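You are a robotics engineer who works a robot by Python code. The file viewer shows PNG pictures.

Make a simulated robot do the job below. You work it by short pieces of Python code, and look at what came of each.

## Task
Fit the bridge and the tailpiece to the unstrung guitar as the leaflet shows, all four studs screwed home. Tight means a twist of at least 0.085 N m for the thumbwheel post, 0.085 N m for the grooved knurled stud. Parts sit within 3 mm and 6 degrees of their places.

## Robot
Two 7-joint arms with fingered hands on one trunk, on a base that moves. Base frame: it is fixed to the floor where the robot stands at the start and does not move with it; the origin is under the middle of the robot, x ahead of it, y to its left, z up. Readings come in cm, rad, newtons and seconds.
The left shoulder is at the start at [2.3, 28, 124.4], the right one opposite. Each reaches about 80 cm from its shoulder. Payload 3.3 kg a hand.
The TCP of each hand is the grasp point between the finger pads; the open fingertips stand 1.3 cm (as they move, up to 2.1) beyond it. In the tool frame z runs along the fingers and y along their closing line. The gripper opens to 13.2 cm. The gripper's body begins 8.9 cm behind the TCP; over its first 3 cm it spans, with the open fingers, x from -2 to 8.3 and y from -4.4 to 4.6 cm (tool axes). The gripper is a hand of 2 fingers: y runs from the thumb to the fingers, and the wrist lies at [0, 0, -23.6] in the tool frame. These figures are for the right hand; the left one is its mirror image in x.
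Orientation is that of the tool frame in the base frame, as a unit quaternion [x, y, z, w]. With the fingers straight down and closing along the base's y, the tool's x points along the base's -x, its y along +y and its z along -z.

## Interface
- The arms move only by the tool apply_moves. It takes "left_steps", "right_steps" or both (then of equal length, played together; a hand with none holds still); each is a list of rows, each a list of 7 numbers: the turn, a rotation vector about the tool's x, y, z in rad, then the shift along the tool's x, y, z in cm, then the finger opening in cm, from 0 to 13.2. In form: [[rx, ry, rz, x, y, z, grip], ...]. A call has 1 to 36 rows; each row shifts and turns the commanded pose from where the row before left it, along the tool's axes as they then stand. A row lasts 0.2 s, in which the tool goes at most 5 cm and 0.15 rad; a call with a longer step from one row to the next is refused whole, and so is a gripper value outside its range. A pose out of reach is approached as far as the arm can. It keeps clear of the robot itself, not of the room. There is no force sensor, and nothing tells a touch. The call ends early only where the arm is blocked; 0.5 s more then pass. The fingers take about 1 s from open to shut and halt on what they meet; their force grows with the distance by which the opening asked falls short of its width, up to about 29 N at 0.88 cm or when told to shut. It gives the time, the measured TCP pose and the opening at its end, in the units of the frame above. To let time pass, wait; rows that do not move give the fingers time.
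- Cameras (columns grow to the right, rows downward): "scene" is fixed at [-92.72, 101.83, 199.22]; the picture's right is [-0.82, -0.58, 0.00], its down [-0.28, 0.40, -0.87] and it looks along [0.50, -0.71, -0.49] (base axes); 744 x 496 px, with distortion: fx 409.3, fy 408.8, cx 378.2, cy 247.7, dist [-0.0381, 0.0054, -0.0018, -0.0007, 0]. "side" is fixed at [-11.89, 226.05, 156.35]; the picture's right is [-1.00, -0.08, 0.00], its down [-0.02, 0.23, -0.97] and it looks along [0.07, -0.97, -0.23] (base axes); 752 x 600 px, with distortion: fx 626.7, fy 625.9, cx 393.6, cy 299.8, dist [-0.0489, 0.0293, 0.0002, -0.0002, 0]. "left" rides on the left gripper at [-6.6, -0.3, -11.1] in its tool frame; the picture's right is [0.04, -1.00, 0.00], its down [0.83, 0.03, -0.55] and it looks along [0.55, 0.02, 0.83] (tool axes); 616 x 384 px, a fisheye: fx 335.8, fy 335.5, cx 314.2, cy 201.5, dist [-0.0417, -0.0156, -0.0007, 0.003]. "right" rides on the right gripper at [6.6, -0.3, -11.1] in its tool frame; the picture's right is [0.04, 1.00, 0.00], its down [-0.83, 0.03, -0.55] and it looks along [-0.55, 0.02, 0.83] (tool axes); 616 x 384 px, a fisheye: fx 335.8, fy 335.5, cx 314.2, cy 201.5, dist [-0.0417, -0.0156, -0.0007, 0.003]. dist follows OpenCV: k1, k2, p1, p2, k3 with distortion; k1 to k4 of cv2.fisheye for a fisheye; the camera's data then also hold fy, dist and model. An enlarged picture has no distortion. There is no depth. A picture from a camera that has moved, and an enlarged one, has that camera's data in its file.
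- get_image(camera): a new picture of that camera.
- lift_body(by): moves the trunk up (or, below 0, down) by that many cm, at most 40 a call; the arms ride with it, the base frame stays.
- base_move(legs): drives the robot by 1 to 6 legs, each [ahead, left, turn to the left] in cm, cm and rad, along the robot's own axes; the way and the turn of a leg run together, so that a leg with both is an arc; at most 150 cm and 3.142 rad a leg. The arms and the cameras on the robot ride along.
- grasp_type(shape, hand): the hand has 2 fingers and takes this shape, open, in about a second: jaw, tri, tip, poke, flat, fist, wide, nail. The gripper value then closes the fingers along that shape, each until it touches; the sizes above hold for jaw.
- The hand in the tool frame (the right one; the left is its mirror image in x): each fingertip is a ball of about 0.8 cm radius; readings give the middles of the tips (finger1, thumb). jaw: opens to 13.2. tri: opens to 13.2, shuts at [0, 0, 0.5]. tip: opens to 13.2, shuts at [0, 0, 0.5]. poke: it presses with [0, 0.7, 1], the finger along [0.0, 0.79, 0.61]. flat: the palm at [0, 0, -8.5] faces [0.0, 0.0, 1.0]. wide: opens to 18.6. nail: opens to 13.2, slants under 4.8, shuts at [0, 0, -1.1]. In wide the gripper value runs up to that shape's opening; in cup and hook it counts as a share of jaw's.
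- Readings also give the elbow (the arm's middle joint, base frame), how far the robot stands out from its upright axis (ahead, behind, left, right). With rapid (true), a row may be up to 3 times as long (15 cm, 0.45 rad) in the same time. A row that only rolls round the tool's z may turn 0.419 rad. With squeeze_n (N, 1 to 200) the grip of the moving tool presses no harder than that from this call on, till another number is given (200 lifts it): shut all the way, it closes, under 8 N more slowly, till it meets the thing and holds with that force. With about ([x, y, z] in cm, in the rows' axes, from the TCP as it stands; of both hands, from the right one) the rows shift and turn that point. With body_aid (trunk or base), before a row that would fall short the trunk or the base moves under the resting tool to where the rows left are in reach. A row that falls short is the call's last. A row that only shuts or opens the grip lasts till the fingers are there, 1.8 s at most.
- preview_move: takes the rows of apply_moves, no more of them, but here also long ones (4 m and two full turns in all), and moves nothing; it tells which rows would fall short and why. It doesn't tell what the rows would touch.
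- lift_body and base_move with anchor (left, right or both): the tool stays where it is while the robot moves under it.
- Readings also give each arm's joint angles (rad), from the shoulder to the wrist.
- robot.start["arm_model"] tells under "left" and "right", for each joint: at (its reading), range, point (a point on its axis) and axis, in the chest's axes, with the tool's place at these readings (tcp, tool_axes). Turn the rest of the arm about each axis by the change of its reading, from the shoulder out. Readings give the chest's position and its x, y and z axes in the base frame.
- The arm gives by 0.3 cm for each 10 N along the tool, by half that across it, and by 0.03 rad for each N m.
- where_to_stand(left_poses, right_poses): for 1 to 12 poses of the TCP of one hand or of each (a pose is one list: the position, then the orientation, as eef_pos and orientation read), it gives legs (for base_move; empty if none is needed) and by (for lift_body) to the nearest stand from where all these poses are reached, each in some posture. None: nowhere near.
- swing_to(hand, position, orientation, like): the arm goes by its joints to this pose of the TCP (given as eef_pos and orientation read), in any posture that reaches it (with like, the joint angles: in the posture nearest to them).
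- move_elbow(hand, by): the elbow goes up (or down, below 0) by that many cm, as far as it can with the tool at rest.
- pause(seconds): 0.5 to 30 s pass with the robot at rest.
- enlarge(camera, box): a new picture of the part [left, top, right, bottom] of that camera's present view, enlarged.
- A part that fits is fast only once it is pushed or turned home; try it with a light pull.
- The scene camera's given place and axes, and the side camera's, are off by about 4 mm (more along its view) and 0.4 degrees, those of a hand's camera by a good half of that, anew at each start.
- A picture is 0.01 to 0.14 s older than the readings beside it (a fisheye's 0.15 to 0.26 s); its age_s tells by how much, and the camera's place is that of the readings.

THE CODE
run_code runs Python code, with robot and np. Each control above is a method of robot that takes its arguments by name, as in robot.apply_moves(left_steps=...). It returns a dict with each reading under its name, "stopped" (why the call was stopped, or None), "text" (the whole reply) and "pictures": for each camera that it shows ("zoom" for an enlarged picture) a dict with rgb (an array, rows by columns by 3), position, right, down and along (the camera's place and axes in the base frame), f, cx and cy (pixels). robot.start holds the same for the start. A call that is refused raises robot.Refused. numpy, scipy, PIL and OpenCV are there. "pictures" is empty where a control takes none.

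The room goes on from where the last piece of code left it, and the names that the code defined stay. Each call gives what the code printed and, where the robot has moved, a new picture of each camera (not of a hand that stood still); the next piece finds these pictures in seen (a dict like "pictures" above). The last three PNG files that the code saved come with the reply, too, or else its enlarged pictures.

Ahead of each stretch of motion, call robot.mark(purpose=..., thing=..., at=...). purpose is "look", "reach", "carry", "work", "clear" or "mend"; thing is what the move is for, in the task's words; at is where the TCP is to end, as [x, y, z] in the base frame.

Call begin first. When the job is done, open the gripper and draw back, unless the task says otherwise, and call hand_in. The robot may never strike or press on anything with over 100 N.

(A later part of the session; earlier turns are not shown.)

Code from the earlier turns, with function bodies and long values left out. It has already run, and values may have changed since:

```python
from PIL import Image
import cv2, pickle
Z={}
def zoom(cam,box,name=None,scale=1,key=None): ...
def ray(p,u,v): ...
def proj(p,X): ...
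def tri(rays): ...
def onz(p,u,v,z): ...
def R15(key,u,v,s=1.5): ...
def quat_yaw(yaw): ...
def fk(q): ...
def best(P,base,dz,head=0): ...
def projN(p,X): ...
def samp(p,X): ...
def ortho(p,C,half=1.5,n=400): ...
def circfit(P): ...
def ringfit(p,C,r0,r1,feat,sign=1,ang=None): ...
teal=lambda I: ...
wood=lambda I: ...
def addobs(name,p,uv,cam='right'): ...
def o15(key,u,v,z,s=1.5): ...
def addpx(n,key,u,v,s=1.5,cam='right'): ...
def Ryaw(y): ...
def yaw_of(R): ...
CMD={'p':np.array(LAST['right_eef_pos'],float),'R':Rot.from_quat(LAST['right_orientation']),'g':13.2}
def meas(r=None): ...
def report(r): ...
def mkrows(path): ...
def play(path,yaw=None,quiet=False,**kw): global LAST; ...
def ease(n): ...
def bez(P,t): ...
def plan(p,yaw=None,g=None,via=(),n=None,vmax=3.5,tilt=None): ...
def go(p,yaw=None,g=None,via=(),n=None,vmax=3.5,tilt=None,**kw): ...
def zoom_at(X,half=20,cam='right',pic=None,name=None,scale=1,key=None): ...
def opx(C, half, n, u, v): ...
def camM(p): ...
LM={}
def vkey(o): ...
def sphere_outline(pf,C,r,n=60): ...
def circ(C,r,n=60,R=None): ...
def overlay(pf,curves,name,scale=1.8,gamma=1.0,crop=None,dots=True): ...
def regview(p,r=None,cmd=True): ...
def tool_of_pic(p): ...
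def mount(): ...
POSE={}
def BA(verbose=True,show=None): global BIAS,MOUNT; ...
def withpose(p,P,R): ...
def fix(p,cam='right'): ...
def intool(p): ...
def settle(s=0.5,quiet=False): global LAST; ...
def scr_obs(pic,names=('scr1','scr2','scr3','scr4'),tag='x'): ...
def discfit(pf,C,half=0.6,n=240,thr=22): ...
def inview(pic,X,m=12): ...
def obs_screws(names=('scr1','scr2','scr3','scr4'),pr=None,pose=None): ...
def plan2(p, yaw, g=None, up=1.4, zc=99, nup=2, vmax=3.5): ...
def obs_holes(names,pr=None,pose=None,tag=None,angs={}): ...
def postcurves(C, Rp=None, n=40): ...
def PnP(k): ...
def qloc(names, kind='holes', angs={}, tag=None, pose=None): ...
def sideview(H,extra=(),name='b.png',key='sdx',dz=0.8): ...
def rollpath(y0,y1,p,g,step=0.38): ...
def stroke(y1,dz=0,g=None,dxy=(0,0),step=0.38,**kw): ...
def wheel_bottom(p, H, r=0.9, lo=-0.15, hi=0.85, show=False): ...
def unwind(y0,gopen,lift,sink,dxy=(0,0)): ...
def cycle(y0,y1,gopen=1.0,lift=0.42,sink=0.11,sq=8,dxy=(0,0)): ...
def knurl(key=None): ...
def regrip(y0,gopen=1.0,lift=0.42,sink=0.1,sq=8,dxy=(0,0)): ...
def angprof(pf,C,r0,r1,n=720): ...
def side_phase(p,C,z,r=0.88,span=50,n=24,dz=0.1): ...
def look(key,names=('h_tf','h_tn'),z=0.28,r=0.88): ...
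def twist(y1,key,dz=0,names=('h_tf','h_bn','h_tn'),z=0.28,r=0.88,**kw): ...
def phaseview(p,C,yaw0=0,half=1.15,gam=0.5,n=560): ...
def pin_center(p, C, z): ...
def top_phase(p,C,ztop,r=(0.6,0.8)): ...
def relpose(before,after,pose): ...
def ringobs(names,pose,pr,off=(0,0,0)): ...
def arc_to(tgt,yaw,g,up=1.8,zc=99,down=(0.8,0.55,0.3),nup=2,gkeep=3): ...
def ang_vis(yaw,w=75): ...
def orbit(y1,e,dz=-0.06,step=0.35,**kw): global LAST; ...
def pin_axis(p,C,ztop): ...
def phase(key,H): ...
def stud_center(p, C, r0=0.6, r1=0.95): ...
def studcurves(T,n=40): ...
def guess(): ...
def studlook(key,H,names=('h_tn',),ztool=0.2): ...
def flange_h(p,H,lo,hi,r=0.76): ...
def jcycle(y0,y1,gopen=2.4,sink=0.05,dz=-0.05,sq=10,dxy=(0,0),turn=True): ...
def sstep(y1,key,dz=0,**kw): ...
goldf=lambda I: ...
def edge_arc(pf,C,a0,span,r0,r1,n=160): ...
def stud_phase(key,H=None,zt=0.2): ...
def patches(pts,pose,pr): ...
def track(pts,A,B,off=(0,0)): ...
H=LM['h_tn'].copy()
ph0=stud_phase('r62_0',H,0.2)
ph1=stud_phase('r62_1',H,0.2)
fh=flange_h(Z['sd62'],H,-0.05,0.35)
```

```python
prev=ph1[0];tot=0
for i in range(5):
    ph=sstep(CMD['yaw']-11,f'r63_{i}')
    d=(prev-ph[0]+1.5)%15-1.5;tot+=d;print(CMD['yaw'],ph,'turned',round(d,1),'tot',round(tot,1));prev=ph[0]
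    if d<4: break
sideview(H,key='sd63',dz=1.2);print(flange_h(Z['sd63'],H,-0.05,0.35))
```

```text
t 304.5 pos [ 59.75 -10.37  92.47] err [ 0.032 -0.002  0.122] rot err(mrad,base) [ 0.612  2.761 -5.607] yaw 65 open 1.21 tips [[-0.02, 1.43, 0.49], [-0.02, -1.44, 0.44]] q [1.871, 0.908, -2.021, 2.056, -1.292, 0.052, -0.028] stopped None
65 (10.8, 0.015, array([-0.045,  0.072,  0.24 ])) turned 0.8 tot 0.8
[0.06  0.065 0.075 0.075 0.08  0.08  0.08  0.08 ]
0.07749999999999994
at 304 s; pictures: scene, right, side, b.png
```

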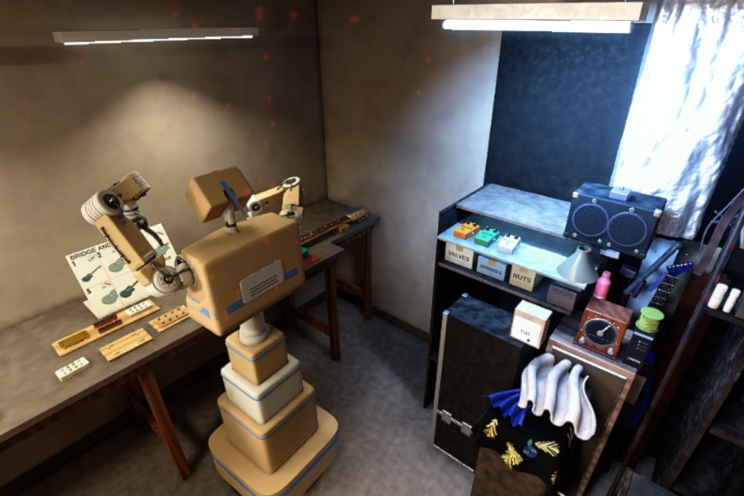

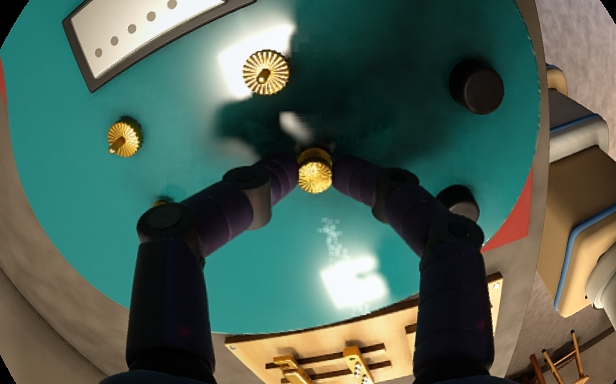

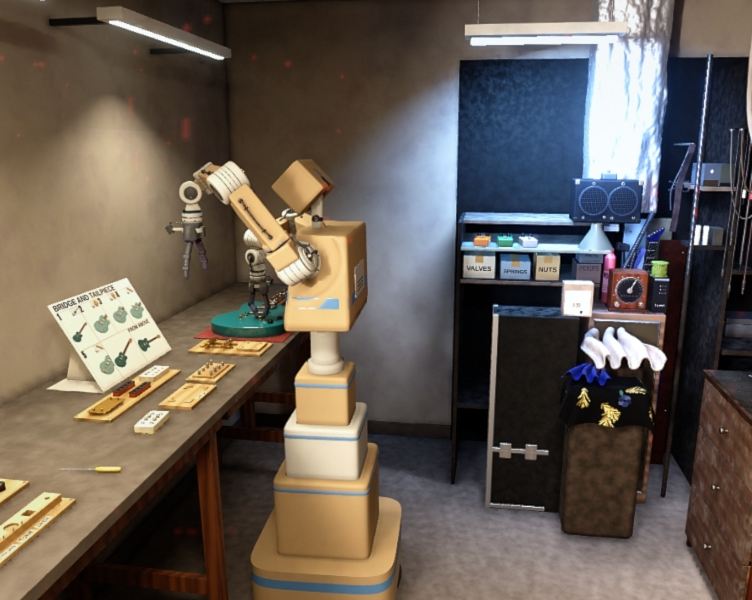

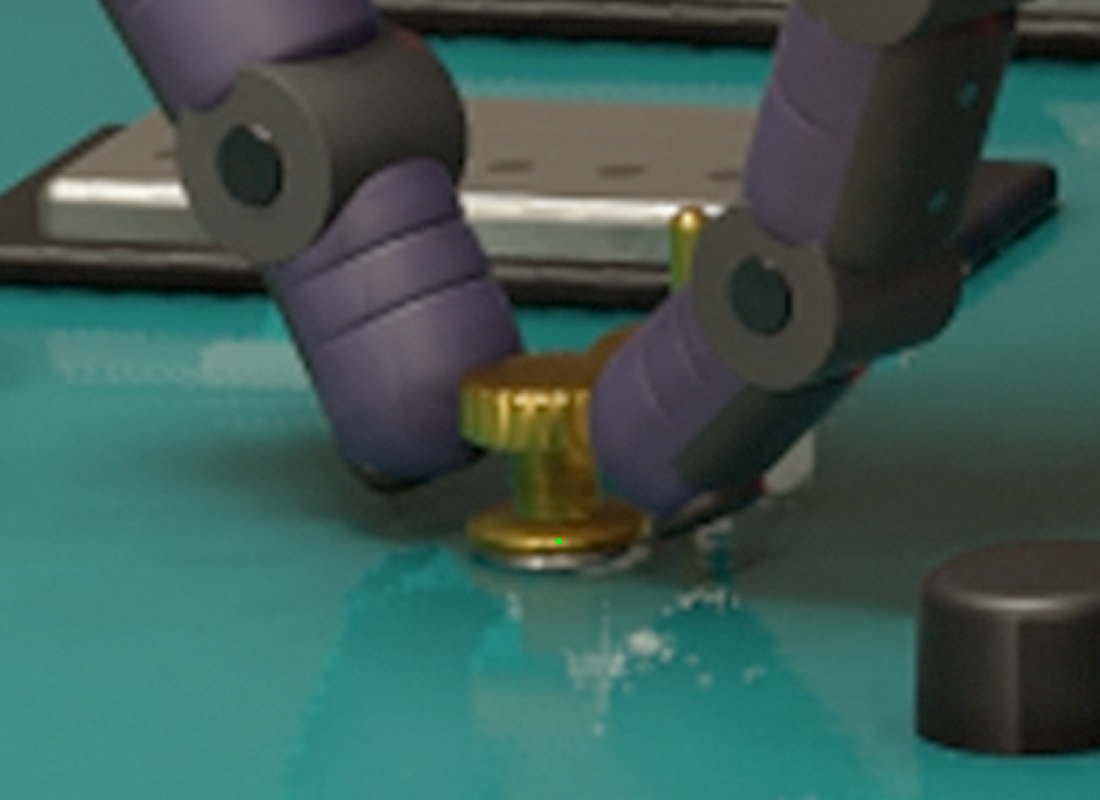

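```python
p=CMD['p'].copy();R=CMD['R']
play([(p,R,0.0)],quiet=True,squeeze_n=200);settle(0.5)
zoom('right',[270,125,360,205],key='r64s');ph=stud_phase('r64s',H,0.2);print('squeezed',ph,'turned',(prev-ph[0]+1.5)%15-1.5)
tot=0;low=0
for i in range(6):
    ph=sstep(CMD['yaw']-11,f'r64_{i}')
    d=(prev-ph[0]+1.5)%15-1.5;tot+=d;print(CMD['yaw'],ph,'turned',round(d,1),'tot',round(tot,1));prev=ph[0]
    if d<2.0: break
sideview(H,key='sd64',dz=1.2);print(flange_h(Z['sd64'],H,-0.05,0.35))
ims=[Z[k]['rgb'] for k in ['r63_0','r64s']+[f'r64_{j}' for j in range(i+1)]]
Image.fromarray(np.hstack([cv2.resize(m,None,fx=0.6,fy=0.6) for m in ims])).save('a.png')
```

```text
t 305.6 pos [ 59.67 -10.34  92.51] err [-0.048  0.028  0.162] rot err(mrad,base) [ 0.612  2.761 -5.607] yaw 65 open 1.03 tips [[0.02, 1.24, 0.36], [-0.02, -1.2, 0.39]] q [1.871, 0.908, -2.023, 2.056, -1.292, 0.052, -0.026] stopped None
squeezed (10.8, 0.015, array([-0.166,  0.071,  0.24 ])) turned 0.0
t 306.8 pos [ 59.62 -10.37  92.49] err [-0.098 -0.002  0.142] rot err(mrad,base) [-3.598  2.656 -4.449] yaw 54 open 1.04 tips [[0.02, 1.24, 0.36], [-0.02, -1.2, 0.39]] q [1.913, 0.892, -2.082, 2.063, -1.258, 0.061, 0.175] stopped None
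54 (4.3, 0.015, array([-0.206,  0.077,  0.238])) turned 6.5 tot 6.5
t 308.0 pos [ 59.67 -10.28  92.64] err [-0.048  0.088  0.292] rot err(mrad,base) [-1.071  8.173 -1.359] yaw 43 open 1.04 tips [[0.02, 1.24, 0.36], [-0.02, -1.2, 0.39]] q [1.901, 0.894, -2.065, 2.058, -1.269, 0.063, 0.358] stopped None
43 (12.1, 0.015, array([-0.186,  0.071,  0.239])) turned 7.2 tot 13.7
t 309.4 pos [ 59.71 -10.26  92.52] err [-0.008  0.108  0.172] rot err(mrad,base) [ 0.82   4.395 -3.554] yaw 32 open 1.01 tips [[-0.1, 1.37, 0.42], [-0.02, -1.2, 0.39]] q [1.887, 0.904, -2.044, 2.058, -1.279, 0.056, 0.546] stopped None
32 (9.4, 0.014, array([-0.078,  0.097,  0.24 ])) turned 2.7 tot 16.4
t 310.6 pos [ 59.73 -10.25  92.51] err [0.012 0.118 0.162] rot err(mrad,base) [ 1.237  4.295 -2.7  ] yaw 21 open 1.02 tips [[-0.1, 1.37, 0.42], [-0.02, -1.2, 0.39]] q [1.904, 0.899, -2.063, 2.058, -1.267, 0.065, 0.74] stopped None
21 (0.0, 0.013, array([-0.05 ,  0.113,  0.24 ])) turned 9.4 tot 25.8
t 311.8 pos [ 59.99 -10.17  92.42] err [0.272 0.198 0.072] rot err(mrad,base) [ 2.342 -3.812 -6.256] yaw 10 open 1.02 tips [[-0.1, 1.37, 0.42], [0.04, -1.11, 0.38]] q [1.892, 0.908, -2.042, 2.061, -1.278, 0.052, 0.935] stopped None
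10 (13.2, 0.014, array([0.202, 0.121, 0.239])) turned 1.8 tot 27.6
[0.215 0.235 0.25  0.255 0.025 0.02  0.02  0.265]
0.22499999999999987
at 312 s; pictures: scene, right, side, b.png
```

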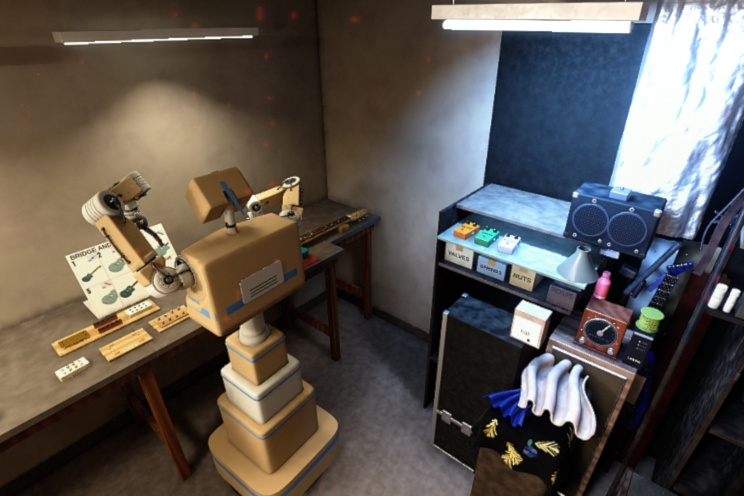

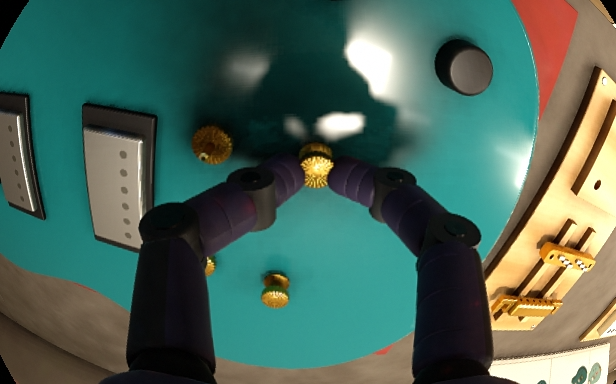

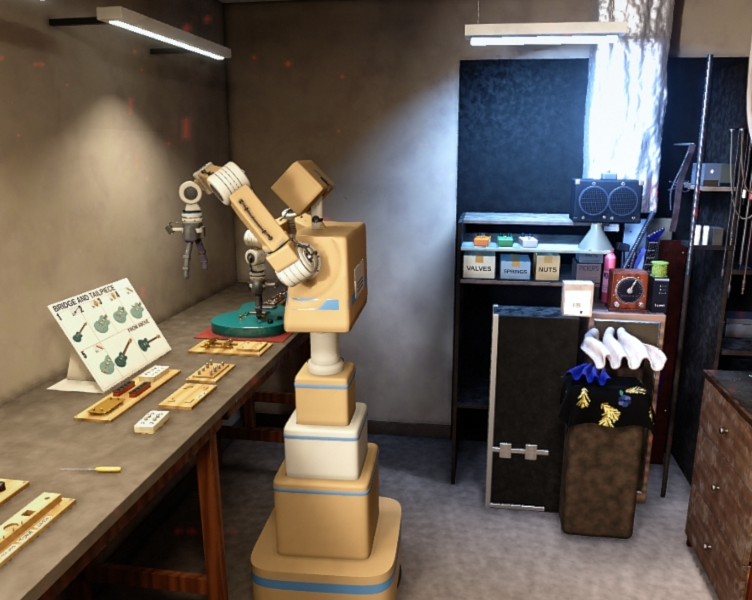

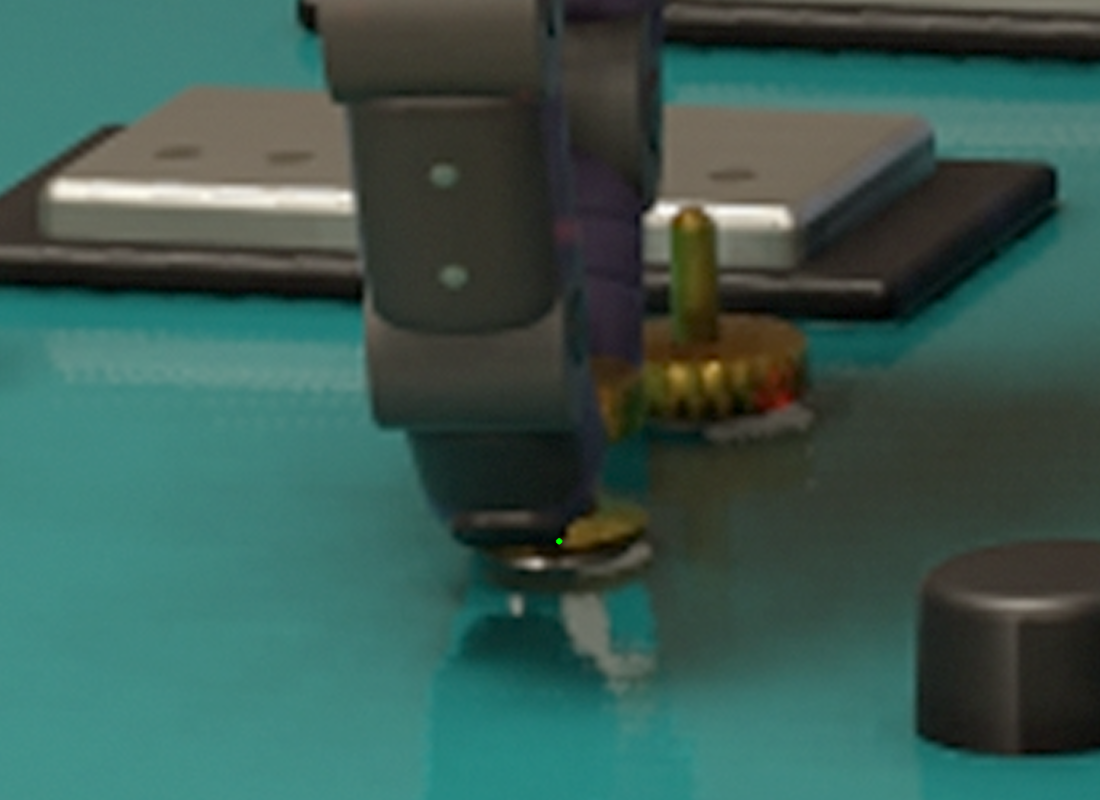

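```python
r=jcycle(82,None,sink=0.02,sq=200,turn=False,dxy=(0,0.03))
settle(0.5)
zoom('right',[270,125,360,205],key='r65s');ph=stud_phase('r65s',H,0.2);print('regripped',ph,'turned',(prev-ph[0]+7.5)%15-7.5);prev=ph[0]
tot=0
for i in range(4):
    ph=sstep(CMD['yaw']-11,f'r65_{i}')
    d=(prev-ph[0]+1.5)%15-1.5;tot+=d;print(CMD['yaw'],ph,'turned',round(d,1),'tot',round(tot,1));prev=ph[0]
    if d<2.0 and i>=1: break
sideview(H,key='sd65',dz=1.2);print(flange_h(Z['sd65'],H,-0.05,0.35))
ims=[Z[k]['rgb'] for k in ['r65s']+[f'r65_{j}' for j in range(i+1)]]
Image.fromarray(np.hstack([cv2.resize(m,None,fx=0.8,fy=0.8) for m in ims])).save('c.png')
```

```text
regrip 1.28 [[-0.01, 1.25, 0.39], [0.0, -1.29, 0.34]] -0.311 None
t 316.0 pos [ 59.71 -10.26  92.57] err [-0.008  0.078  0.242] rot err(mrad,base) [-1.115  4.332 -7.625] yaw 82 open 1.24 tips [[-0.01, 1.25, 0.39], [0.0, -1.29, 0.34]] q [1.916, 0.888, -2.094, 2.059, -1.246, 0.061, -0.312] stopped None
regripped (13.2, 0.016, array([-0.185,  0.014,  0.239])) turned 0.0
t 317.3 pos [ 59.59 -10.27  92.39] err [-0.128  0.068  0.062] rot err(mrad,base) [-0.228  7.208 -6.59 ] yaw 71 open 1.25 tips [[-0.05, 1.18, 0.35], [0.0, -1.29, 0.34]] q [1.934, 0.883, -2.112, 2.063, -1.237, 0.072, -0.119] stopped None
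71 (13.6, 0.016, array([-0.116,  0.012,  0.24 ])) turned -0.4 tot -0.4
t 318.7 pos [ 59.8  -10.19  92.45] err [0.082 0.148 0.122] rot err(mrad,base) [ 0.464  7.194 -2.706] yaw 60 open 1.19 tips [[-0.05, 1.18, 0.35], [-0.01, -1.24, 0.49]] q [1.92, 0.885, -2.091, 2.058, -1.25, 0.068, 0.068] stopped None
60 (13.3, 0.016, array([-0.026,  0.066,  0.24 ])) turned 0.3 tot -0.1
[0.08  0.07  0.065 0.065 0.065 0.06  0.06  0.065]
0.06499999999999993
at 319 s; pictures: scene, right, side, b.png, c.png
```

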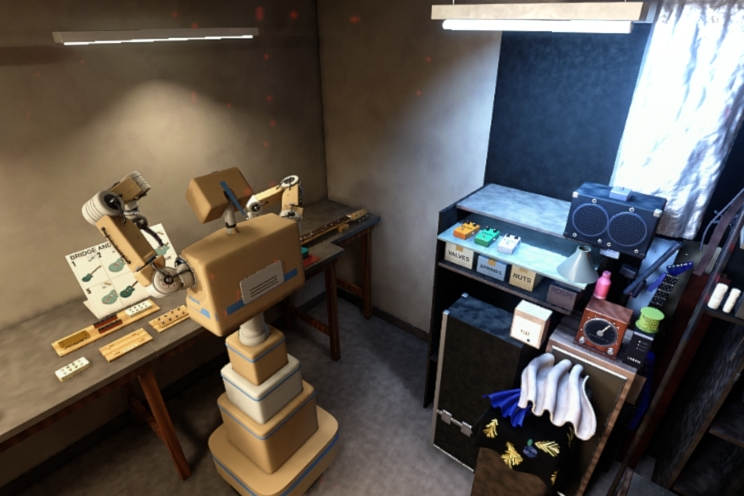

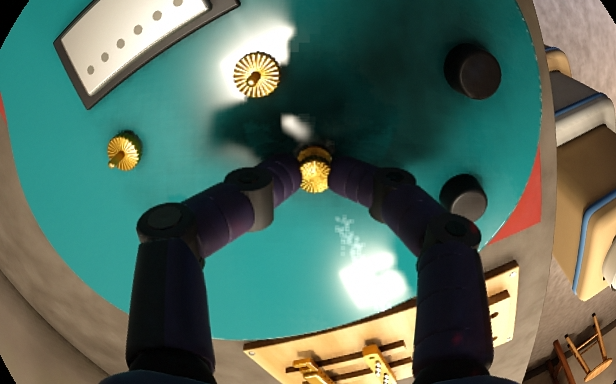

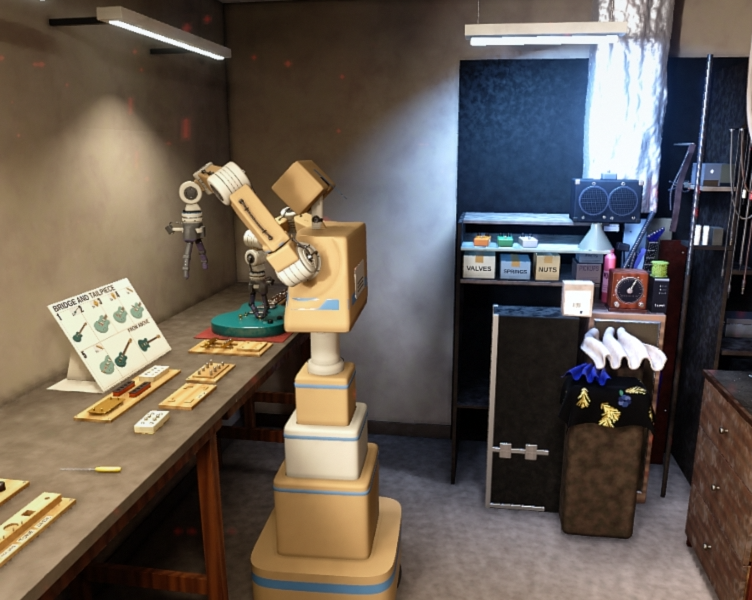

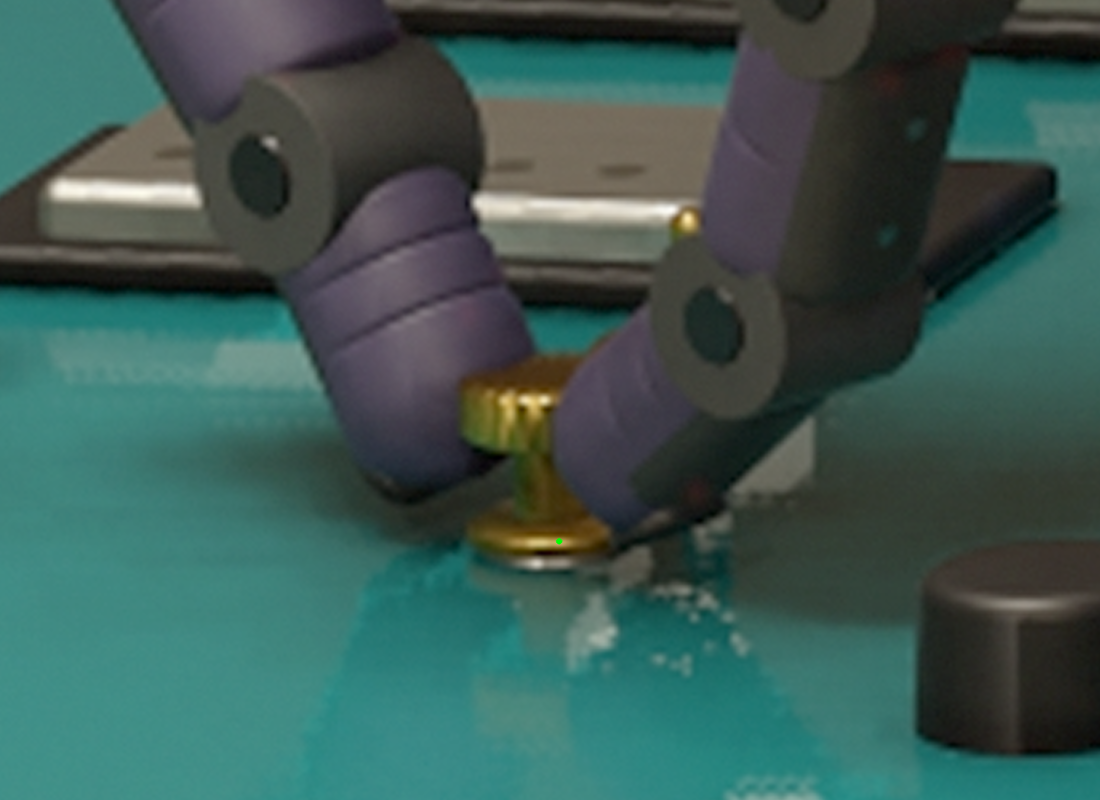

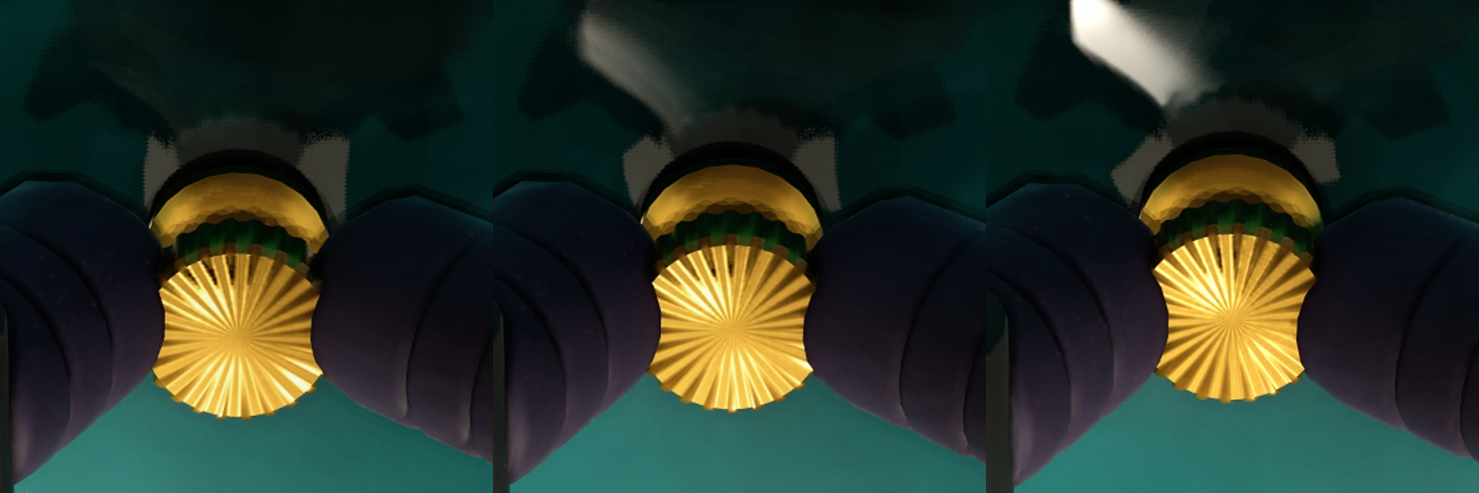

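```python
Image.fromarray(Z['r2_b']['rgb']).resize((Z['r2_b']['rgb'].shape[1]*2,Z['r2_b']['rgb'].shape[0]*2),Image.LANCZOS).save('a.png')
print(Z['r2_b']['rgb'].shape,Z['r2_b']['position'],Z['r2_b']['along'])
zoom_at(np.array([68,14,88.3]),26,'side',name='b.png',scale=1.6,key='sd_br')
print({k:np.round(v,2) for k,v in LM.items()})
```

```text
(616, 616, 3) [ 58.18   9.39 123.86] [ 0.551  0.013 -0.834]
{'blk_c1': array([51.69, 19.44, 87.97]), 'blk_c2': array([60.01, 18.86, 87.94]), 'blk_c3': array([51.06, 10.51, 87.92]), 'blk_c4': array([59.38,  9.94, 87.97]), 'h_bf': array([ 67.15, -15.21,  90.86]), 'h_bn': array([ 59.77, -14.68,  90.85]), 'h_tf': array([ 67.87, -10.76,  90.85]), 'h_tn': array([ 59.69, -10.16,  90.86]), 'postA_tip': array([57.85, 12.02, 89.61]), 'postB_tip': array([53.22, 17.37, 89.6 ]), 'scr1': array([51.21, 21.33, 87.06]), 'scr2': array([50.3 ,  8.76, 87.05]), 'scr3': array([76.74, 19.52, 87.05]), 'scr4': array([75.86,  6.94, 87.01]), 'studA_top': array([58.21, 17.02, 89.34]), 'studB_top': array([52.87, 12.37, 89.34]), 'tipF4': array([55.02, 11.95, 92.47]), 'tipT4': array([59.85, 11.95, 92.64]), 'pp0': array([ 65.67, -19.32,  91.6 ]), 'pp1': array([ 64.66, -19.24,  91.6 ]), 'pp2': array([ 63.66, -19.17,  91.6 ]), 'pp3': array([ 62.65, -19.1 ,  91.6 ]), 'pp4': array([ 61.65, -19.03,  91.6 ]), 'pp5': array([ 60.64, -18.95,  91.6 ])}
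at 319 s; pictures: a.png, b.png
```

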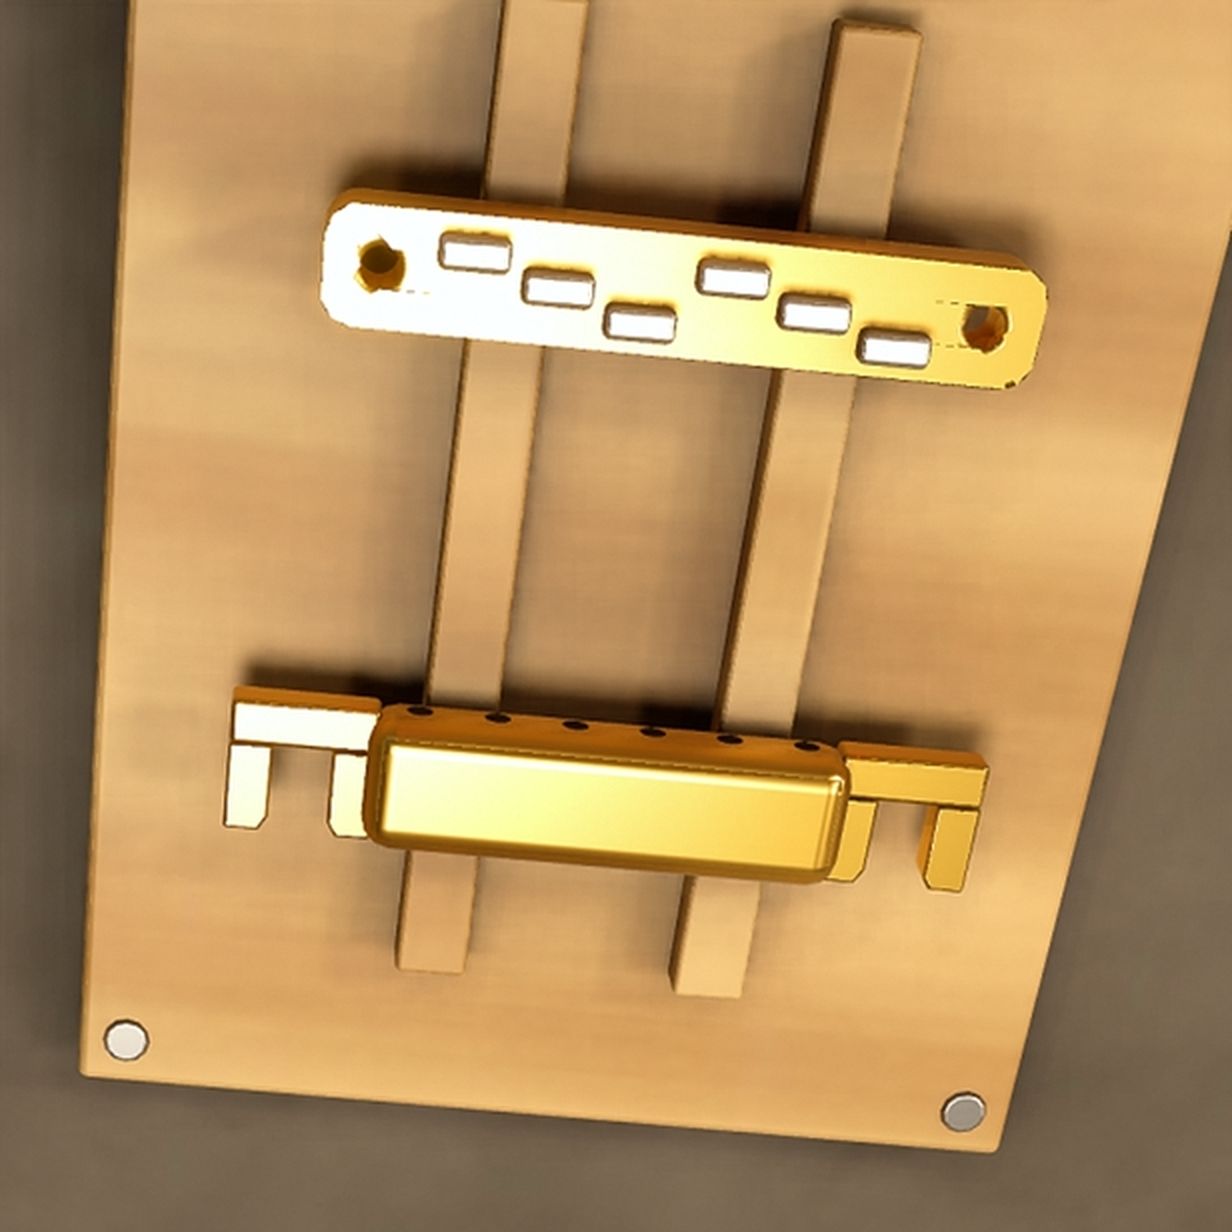

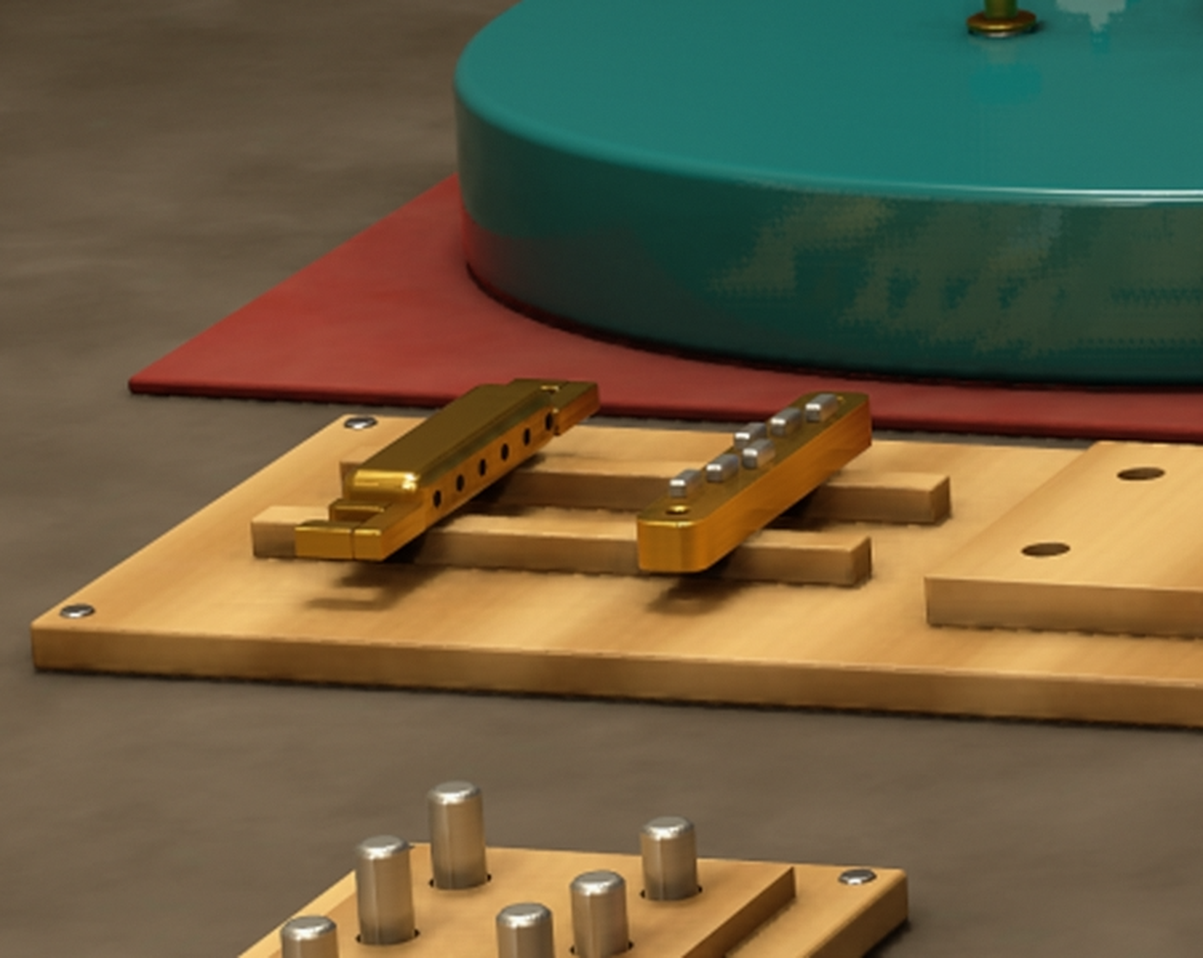

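```python
pa=fix(Z['r2_b']);pb=fix(Z['sd_br'],'side')
print(vkey((None,'right',Z['r2_b'])) in POSE)
def u2(u,v,s): return ((u+.5)/s-.5,(v+.5)/s-.5)
pairs={'s0':((895,349),(686,476)),'s1':((814,313),(722,461)),'s2':((734,277),(758,446)),'s3':((640,324),(751,430)),'s4':((558,288),(786,415)),'s5':((475,252),(821,400)),'hP':((986,328),(679,510)),'hM':((380,264),(836,395)),
'scr3':((963,1111),(77,609)),'scr4':((126,1040),(360,422)),'tp_backP':((988,768),(382,531)),'tp_tipP':((960,890),(297,528)),'tp_backM':((233,701),(598,382)),'railP':((920,33),(857,546))}
PT={}
for k,(a,b) in pairs.items():
    X,e=tri([ray(pa,*u2(*a,2)),ray(pb,*u2(*b,1.6))]);PT[k]=X;print(k,X,e)
print('bridge centre',(PT['hP']+PT['hM'])/2,np.linalg.norm(PT['hP']-PT['hM']),np.degrees(np.arctan2(*(PT['hP']-PT['hM'])[[1,0]])))
print(np.mean([PT[f's{i}'] for i in range(6)],0))
# heights in the side view
def zat(u,v,y):
    o,d=ray(pb,*u2(u,v,1.6));return o+d*(y-o[1])/d[1]
print('bridge end top/bottom',zat(665,521,18.45),zat(665,572,18.45))
print('tail hook top/bottom',zat(382,531,18.7),zat(382,560,18.7))
```

```text
True
s0 [65.481 16.588 89.144] [0.008, 0.008]
s1 [65.104 15.561 89.141] [0.019, 0.019]
s2 [64.722 14.555 89.149] [0.021, 0.021]
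s3 [65.258 13.472 89.135] [0.001, 0.001]
s4 [64.882 12.457 89.144] [0.011, 0.011]
s5 [64.505 11.442 89.156] [0.017, 0.017]
hP [65.264 17.723 88.814] [0.011, 0.011]
hM [64.652 10.305 88.918] [0.039, 0.039]
scr3 [76.722 19.511 87.053] [0.001, 0.001]
scr4 [75.844  6.938 87.025] [0.004, 0.004]
tp_backP [70.867 18.676 88.54 ] [0.016, 0.016]
tp_tipP [72.609 18.565 88.519] [0.017, 0.017]
tp_backM [70.185  8.55  88.517] [0.017, 0.017]
railP [62.159 16.649 87.823] [0.035, 0.035]
bridge centre [64.958 14.014 88.866] 7.444232630179967 85.28643324038525
[64.992 14.012 89.145]
bridge end top/bottom [65.276 18.45  88.817] [65.341 18.45  87.777]
tail hook top/bottom [70.841 18.7   88.543] [70.882 18.7   87.951]
at 319 s; pictures: none, as the robot has not moved
```

```python
BC=np.array([64.99,14.012,88.83])
p=CMD['p'].copy();R=CMD['R']
robot.mark(purpose='clear',thing='grooved knurled stud',at=[float(p[0]),float(p[1]),float(p[2]+2.0)])
play([(p,R,2.6),(p+[0,0,0.8],R,2.6),(p+[0,0,2.0],R,2.6)],quiet=True)
tgt=np.array([64.92,13.84,88.86])
robot.mark(purpose='reach',thing='bridge',at=[float(x) for x in tgt])
path,y=arc_to(tgt,86.3,3.0,up=0,zc=98.5,down=(1.1,0.75,0.45,0.2),nup=0,gkeep=0)
print(np.round([q[0] for q in path],1))
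play(path,y,quiet=True);settle(0.5)
zoom('right',[200,0,420,330],key='r66',name='a.png',scale=1.6)
zoom_at(BC,20,'side',name='b.png',scale=1.6,key='sd66')
```

```text
[[ 59.8 -10.1  95. ]
 [ 59.9  -9.3  95.7]
 [ 60.2  -7.9  96.3]
 [ 60.7  -5.7  96.8]
 [ 61.3  -3.   97.1]
 [ 62.    0.1  97.2]
 [ 62.7   3.4  97. ]
 [ 63.3   6.5  96.5]
 [ 63.9   9.2  95.7]
 [ 64.4  11.4  94.8]
 [ 64.7  12.8  93.7]
 [ 64.9  13.6  92.5]
 [ 64.9  13.8  91.4]
 [ 64.9  13.8  90.3]
 [ 64.9  13.8  89.5]
 [ 64.9  13.8  89.1]
 [ 64.9  13.8  88.9]]
t 325.4 pos [64.91 13.97 89.  ] err [-0.01  0.13  0.14] rot err(mrad,base) [ -4.195   1.551 -10.405] yaw 86.3 open 2.82 tips [[-0.04, 2.34, 0.56], [-0.01, -2.27, 0.49]] q [1.766, 0.04, -2.059, 1.552, -1.096, 0.187, 0.0] stopped None
at 325 s; pictures: scene, right, side, a.png, b.png
```

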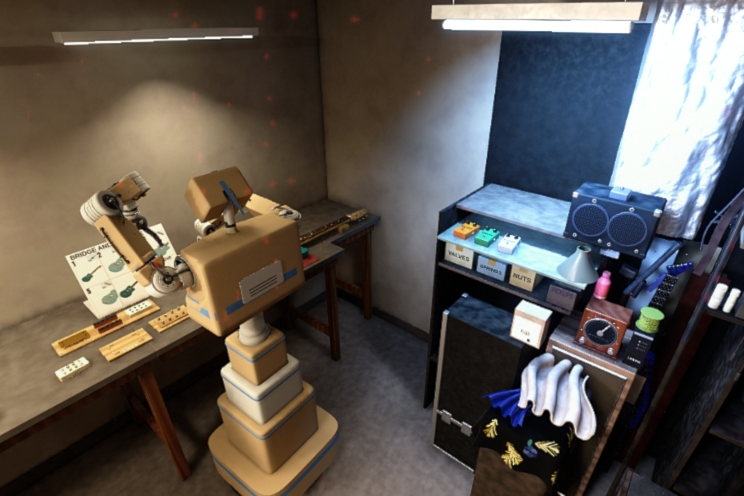

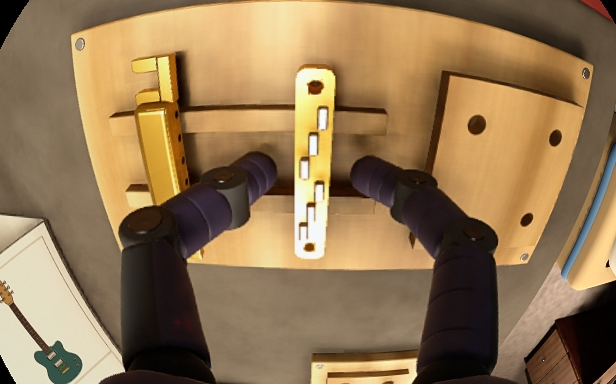

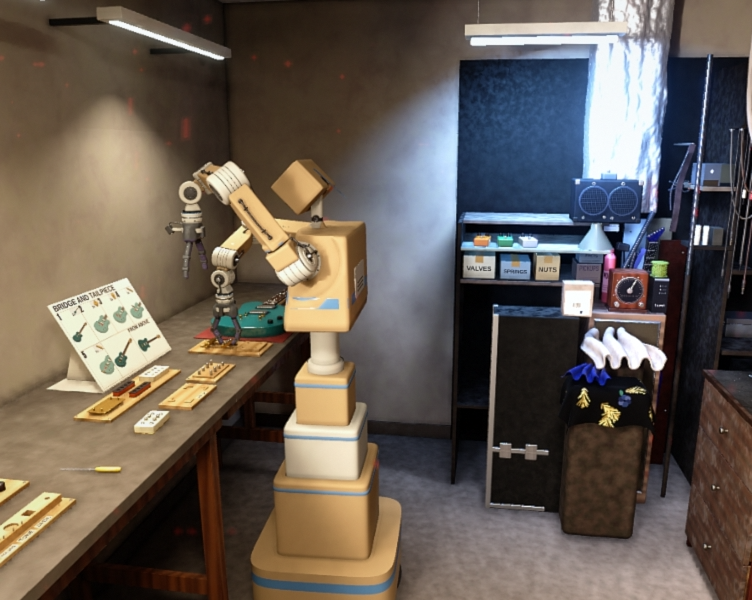

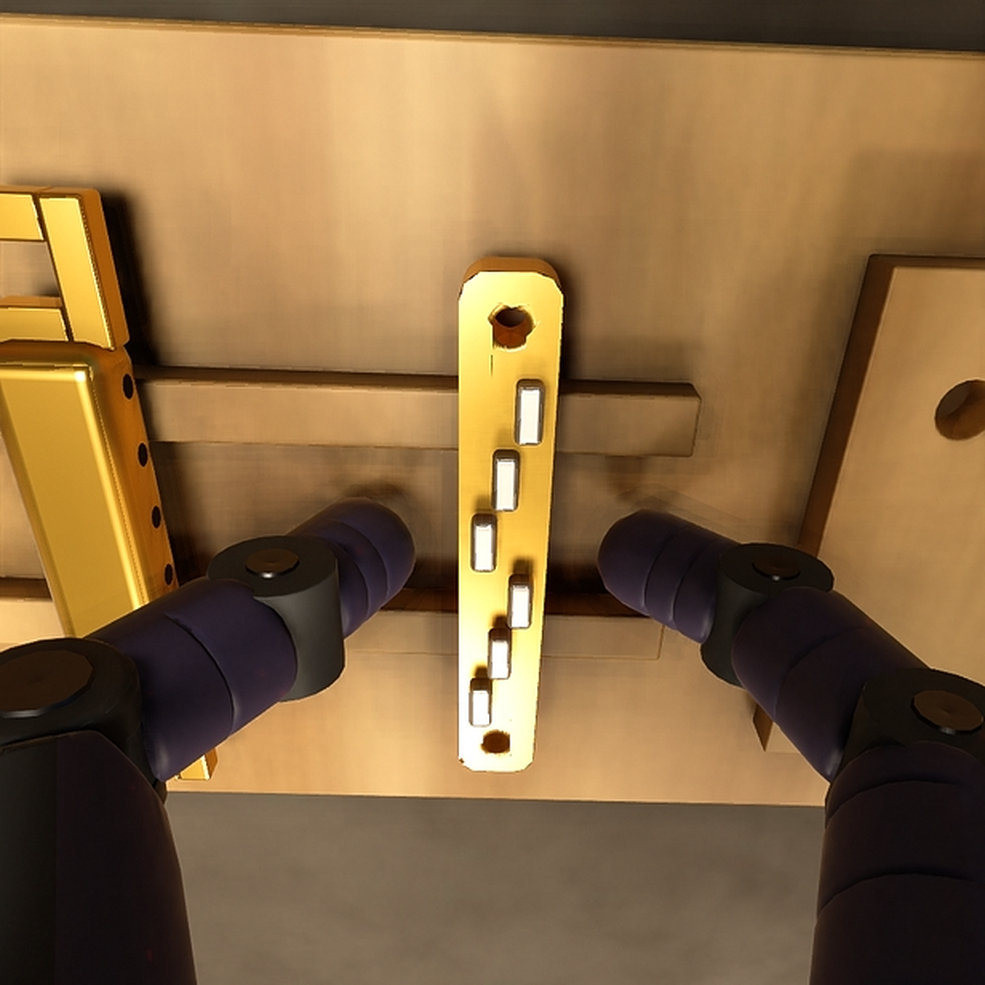

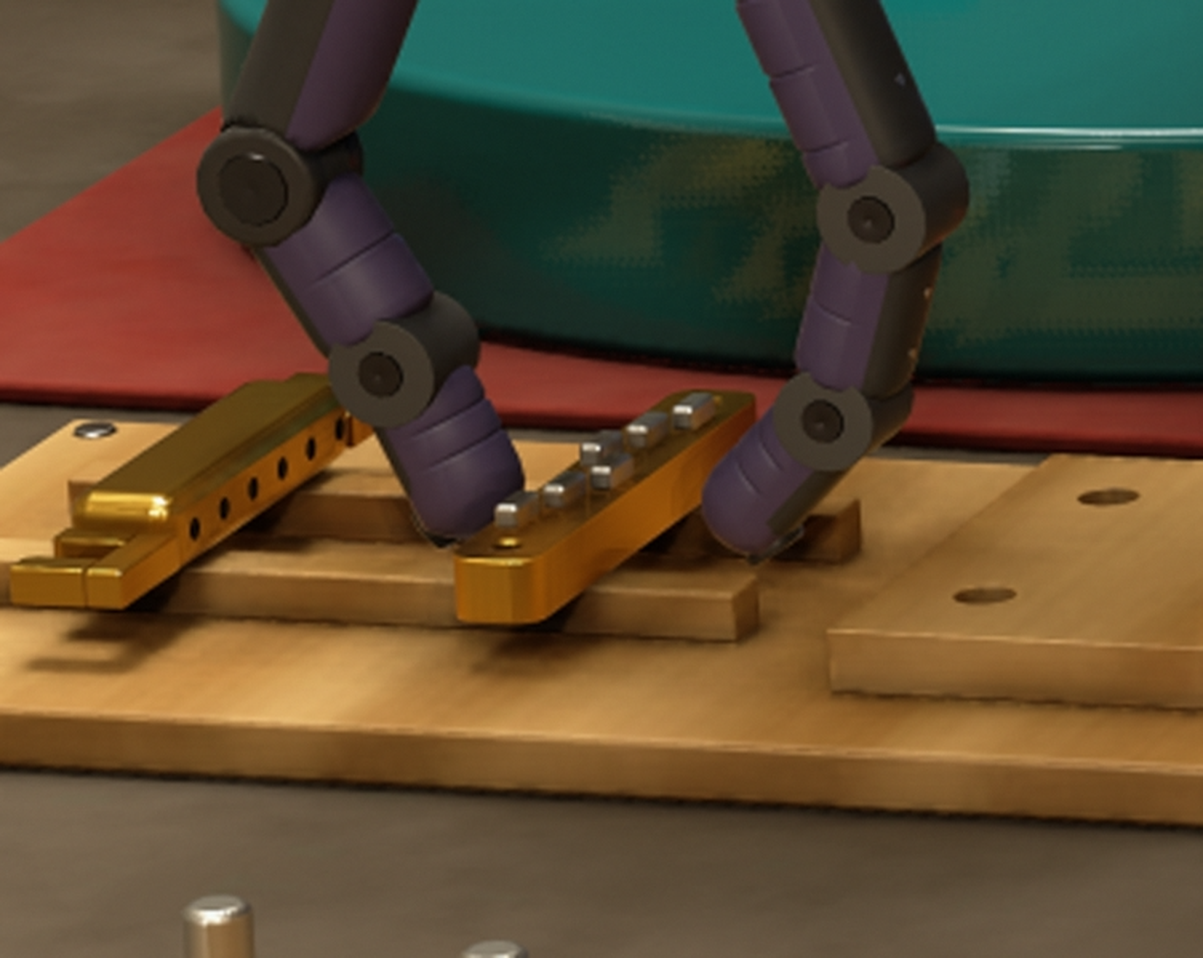

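```python
P,R=qloc(['scr1','scr2','scr4'],'scr')
print('bridge centre in tool',R.T@(BC-P))
zoom('right',[280,50,350,120],key='r66n');zoom('right',[275,200,345,270],key='r66f');zoom('right',[255,95,375,215],key='r66m')
zoom('right',[115,40,215,140],key='r66t')
Image.fromarray(np.hstack([Z['r66n']['rgb'],Z['r66f']['rgb']])).save('a.png')
pf=fix(Z['r66'])
Image.fromarray(ortho(pf,BC,5,1000)).save('b.png')
Image.fromarray(Z['r66t']['rgb']).resize((1000,1000),Image.LANCZOS).save('c.png')
```

```text
scr1 [-0.172 -0.045  0.   ] 0.26 True
scr2 [-0.026 -0.089  0.   ] 0.277 True
scr4 [-0.096  0.067  0.   ] 0.262 True
pose [64.977 13.993 89.013] -cmd [0.057 0.153 0.153] [-5.238  0.806 -9.689] n 3 cost 5.2
bridge centre in tool [-0.021 -0.011  0.183]
at 325 s; pictures: a.png, b.png, c.png
```

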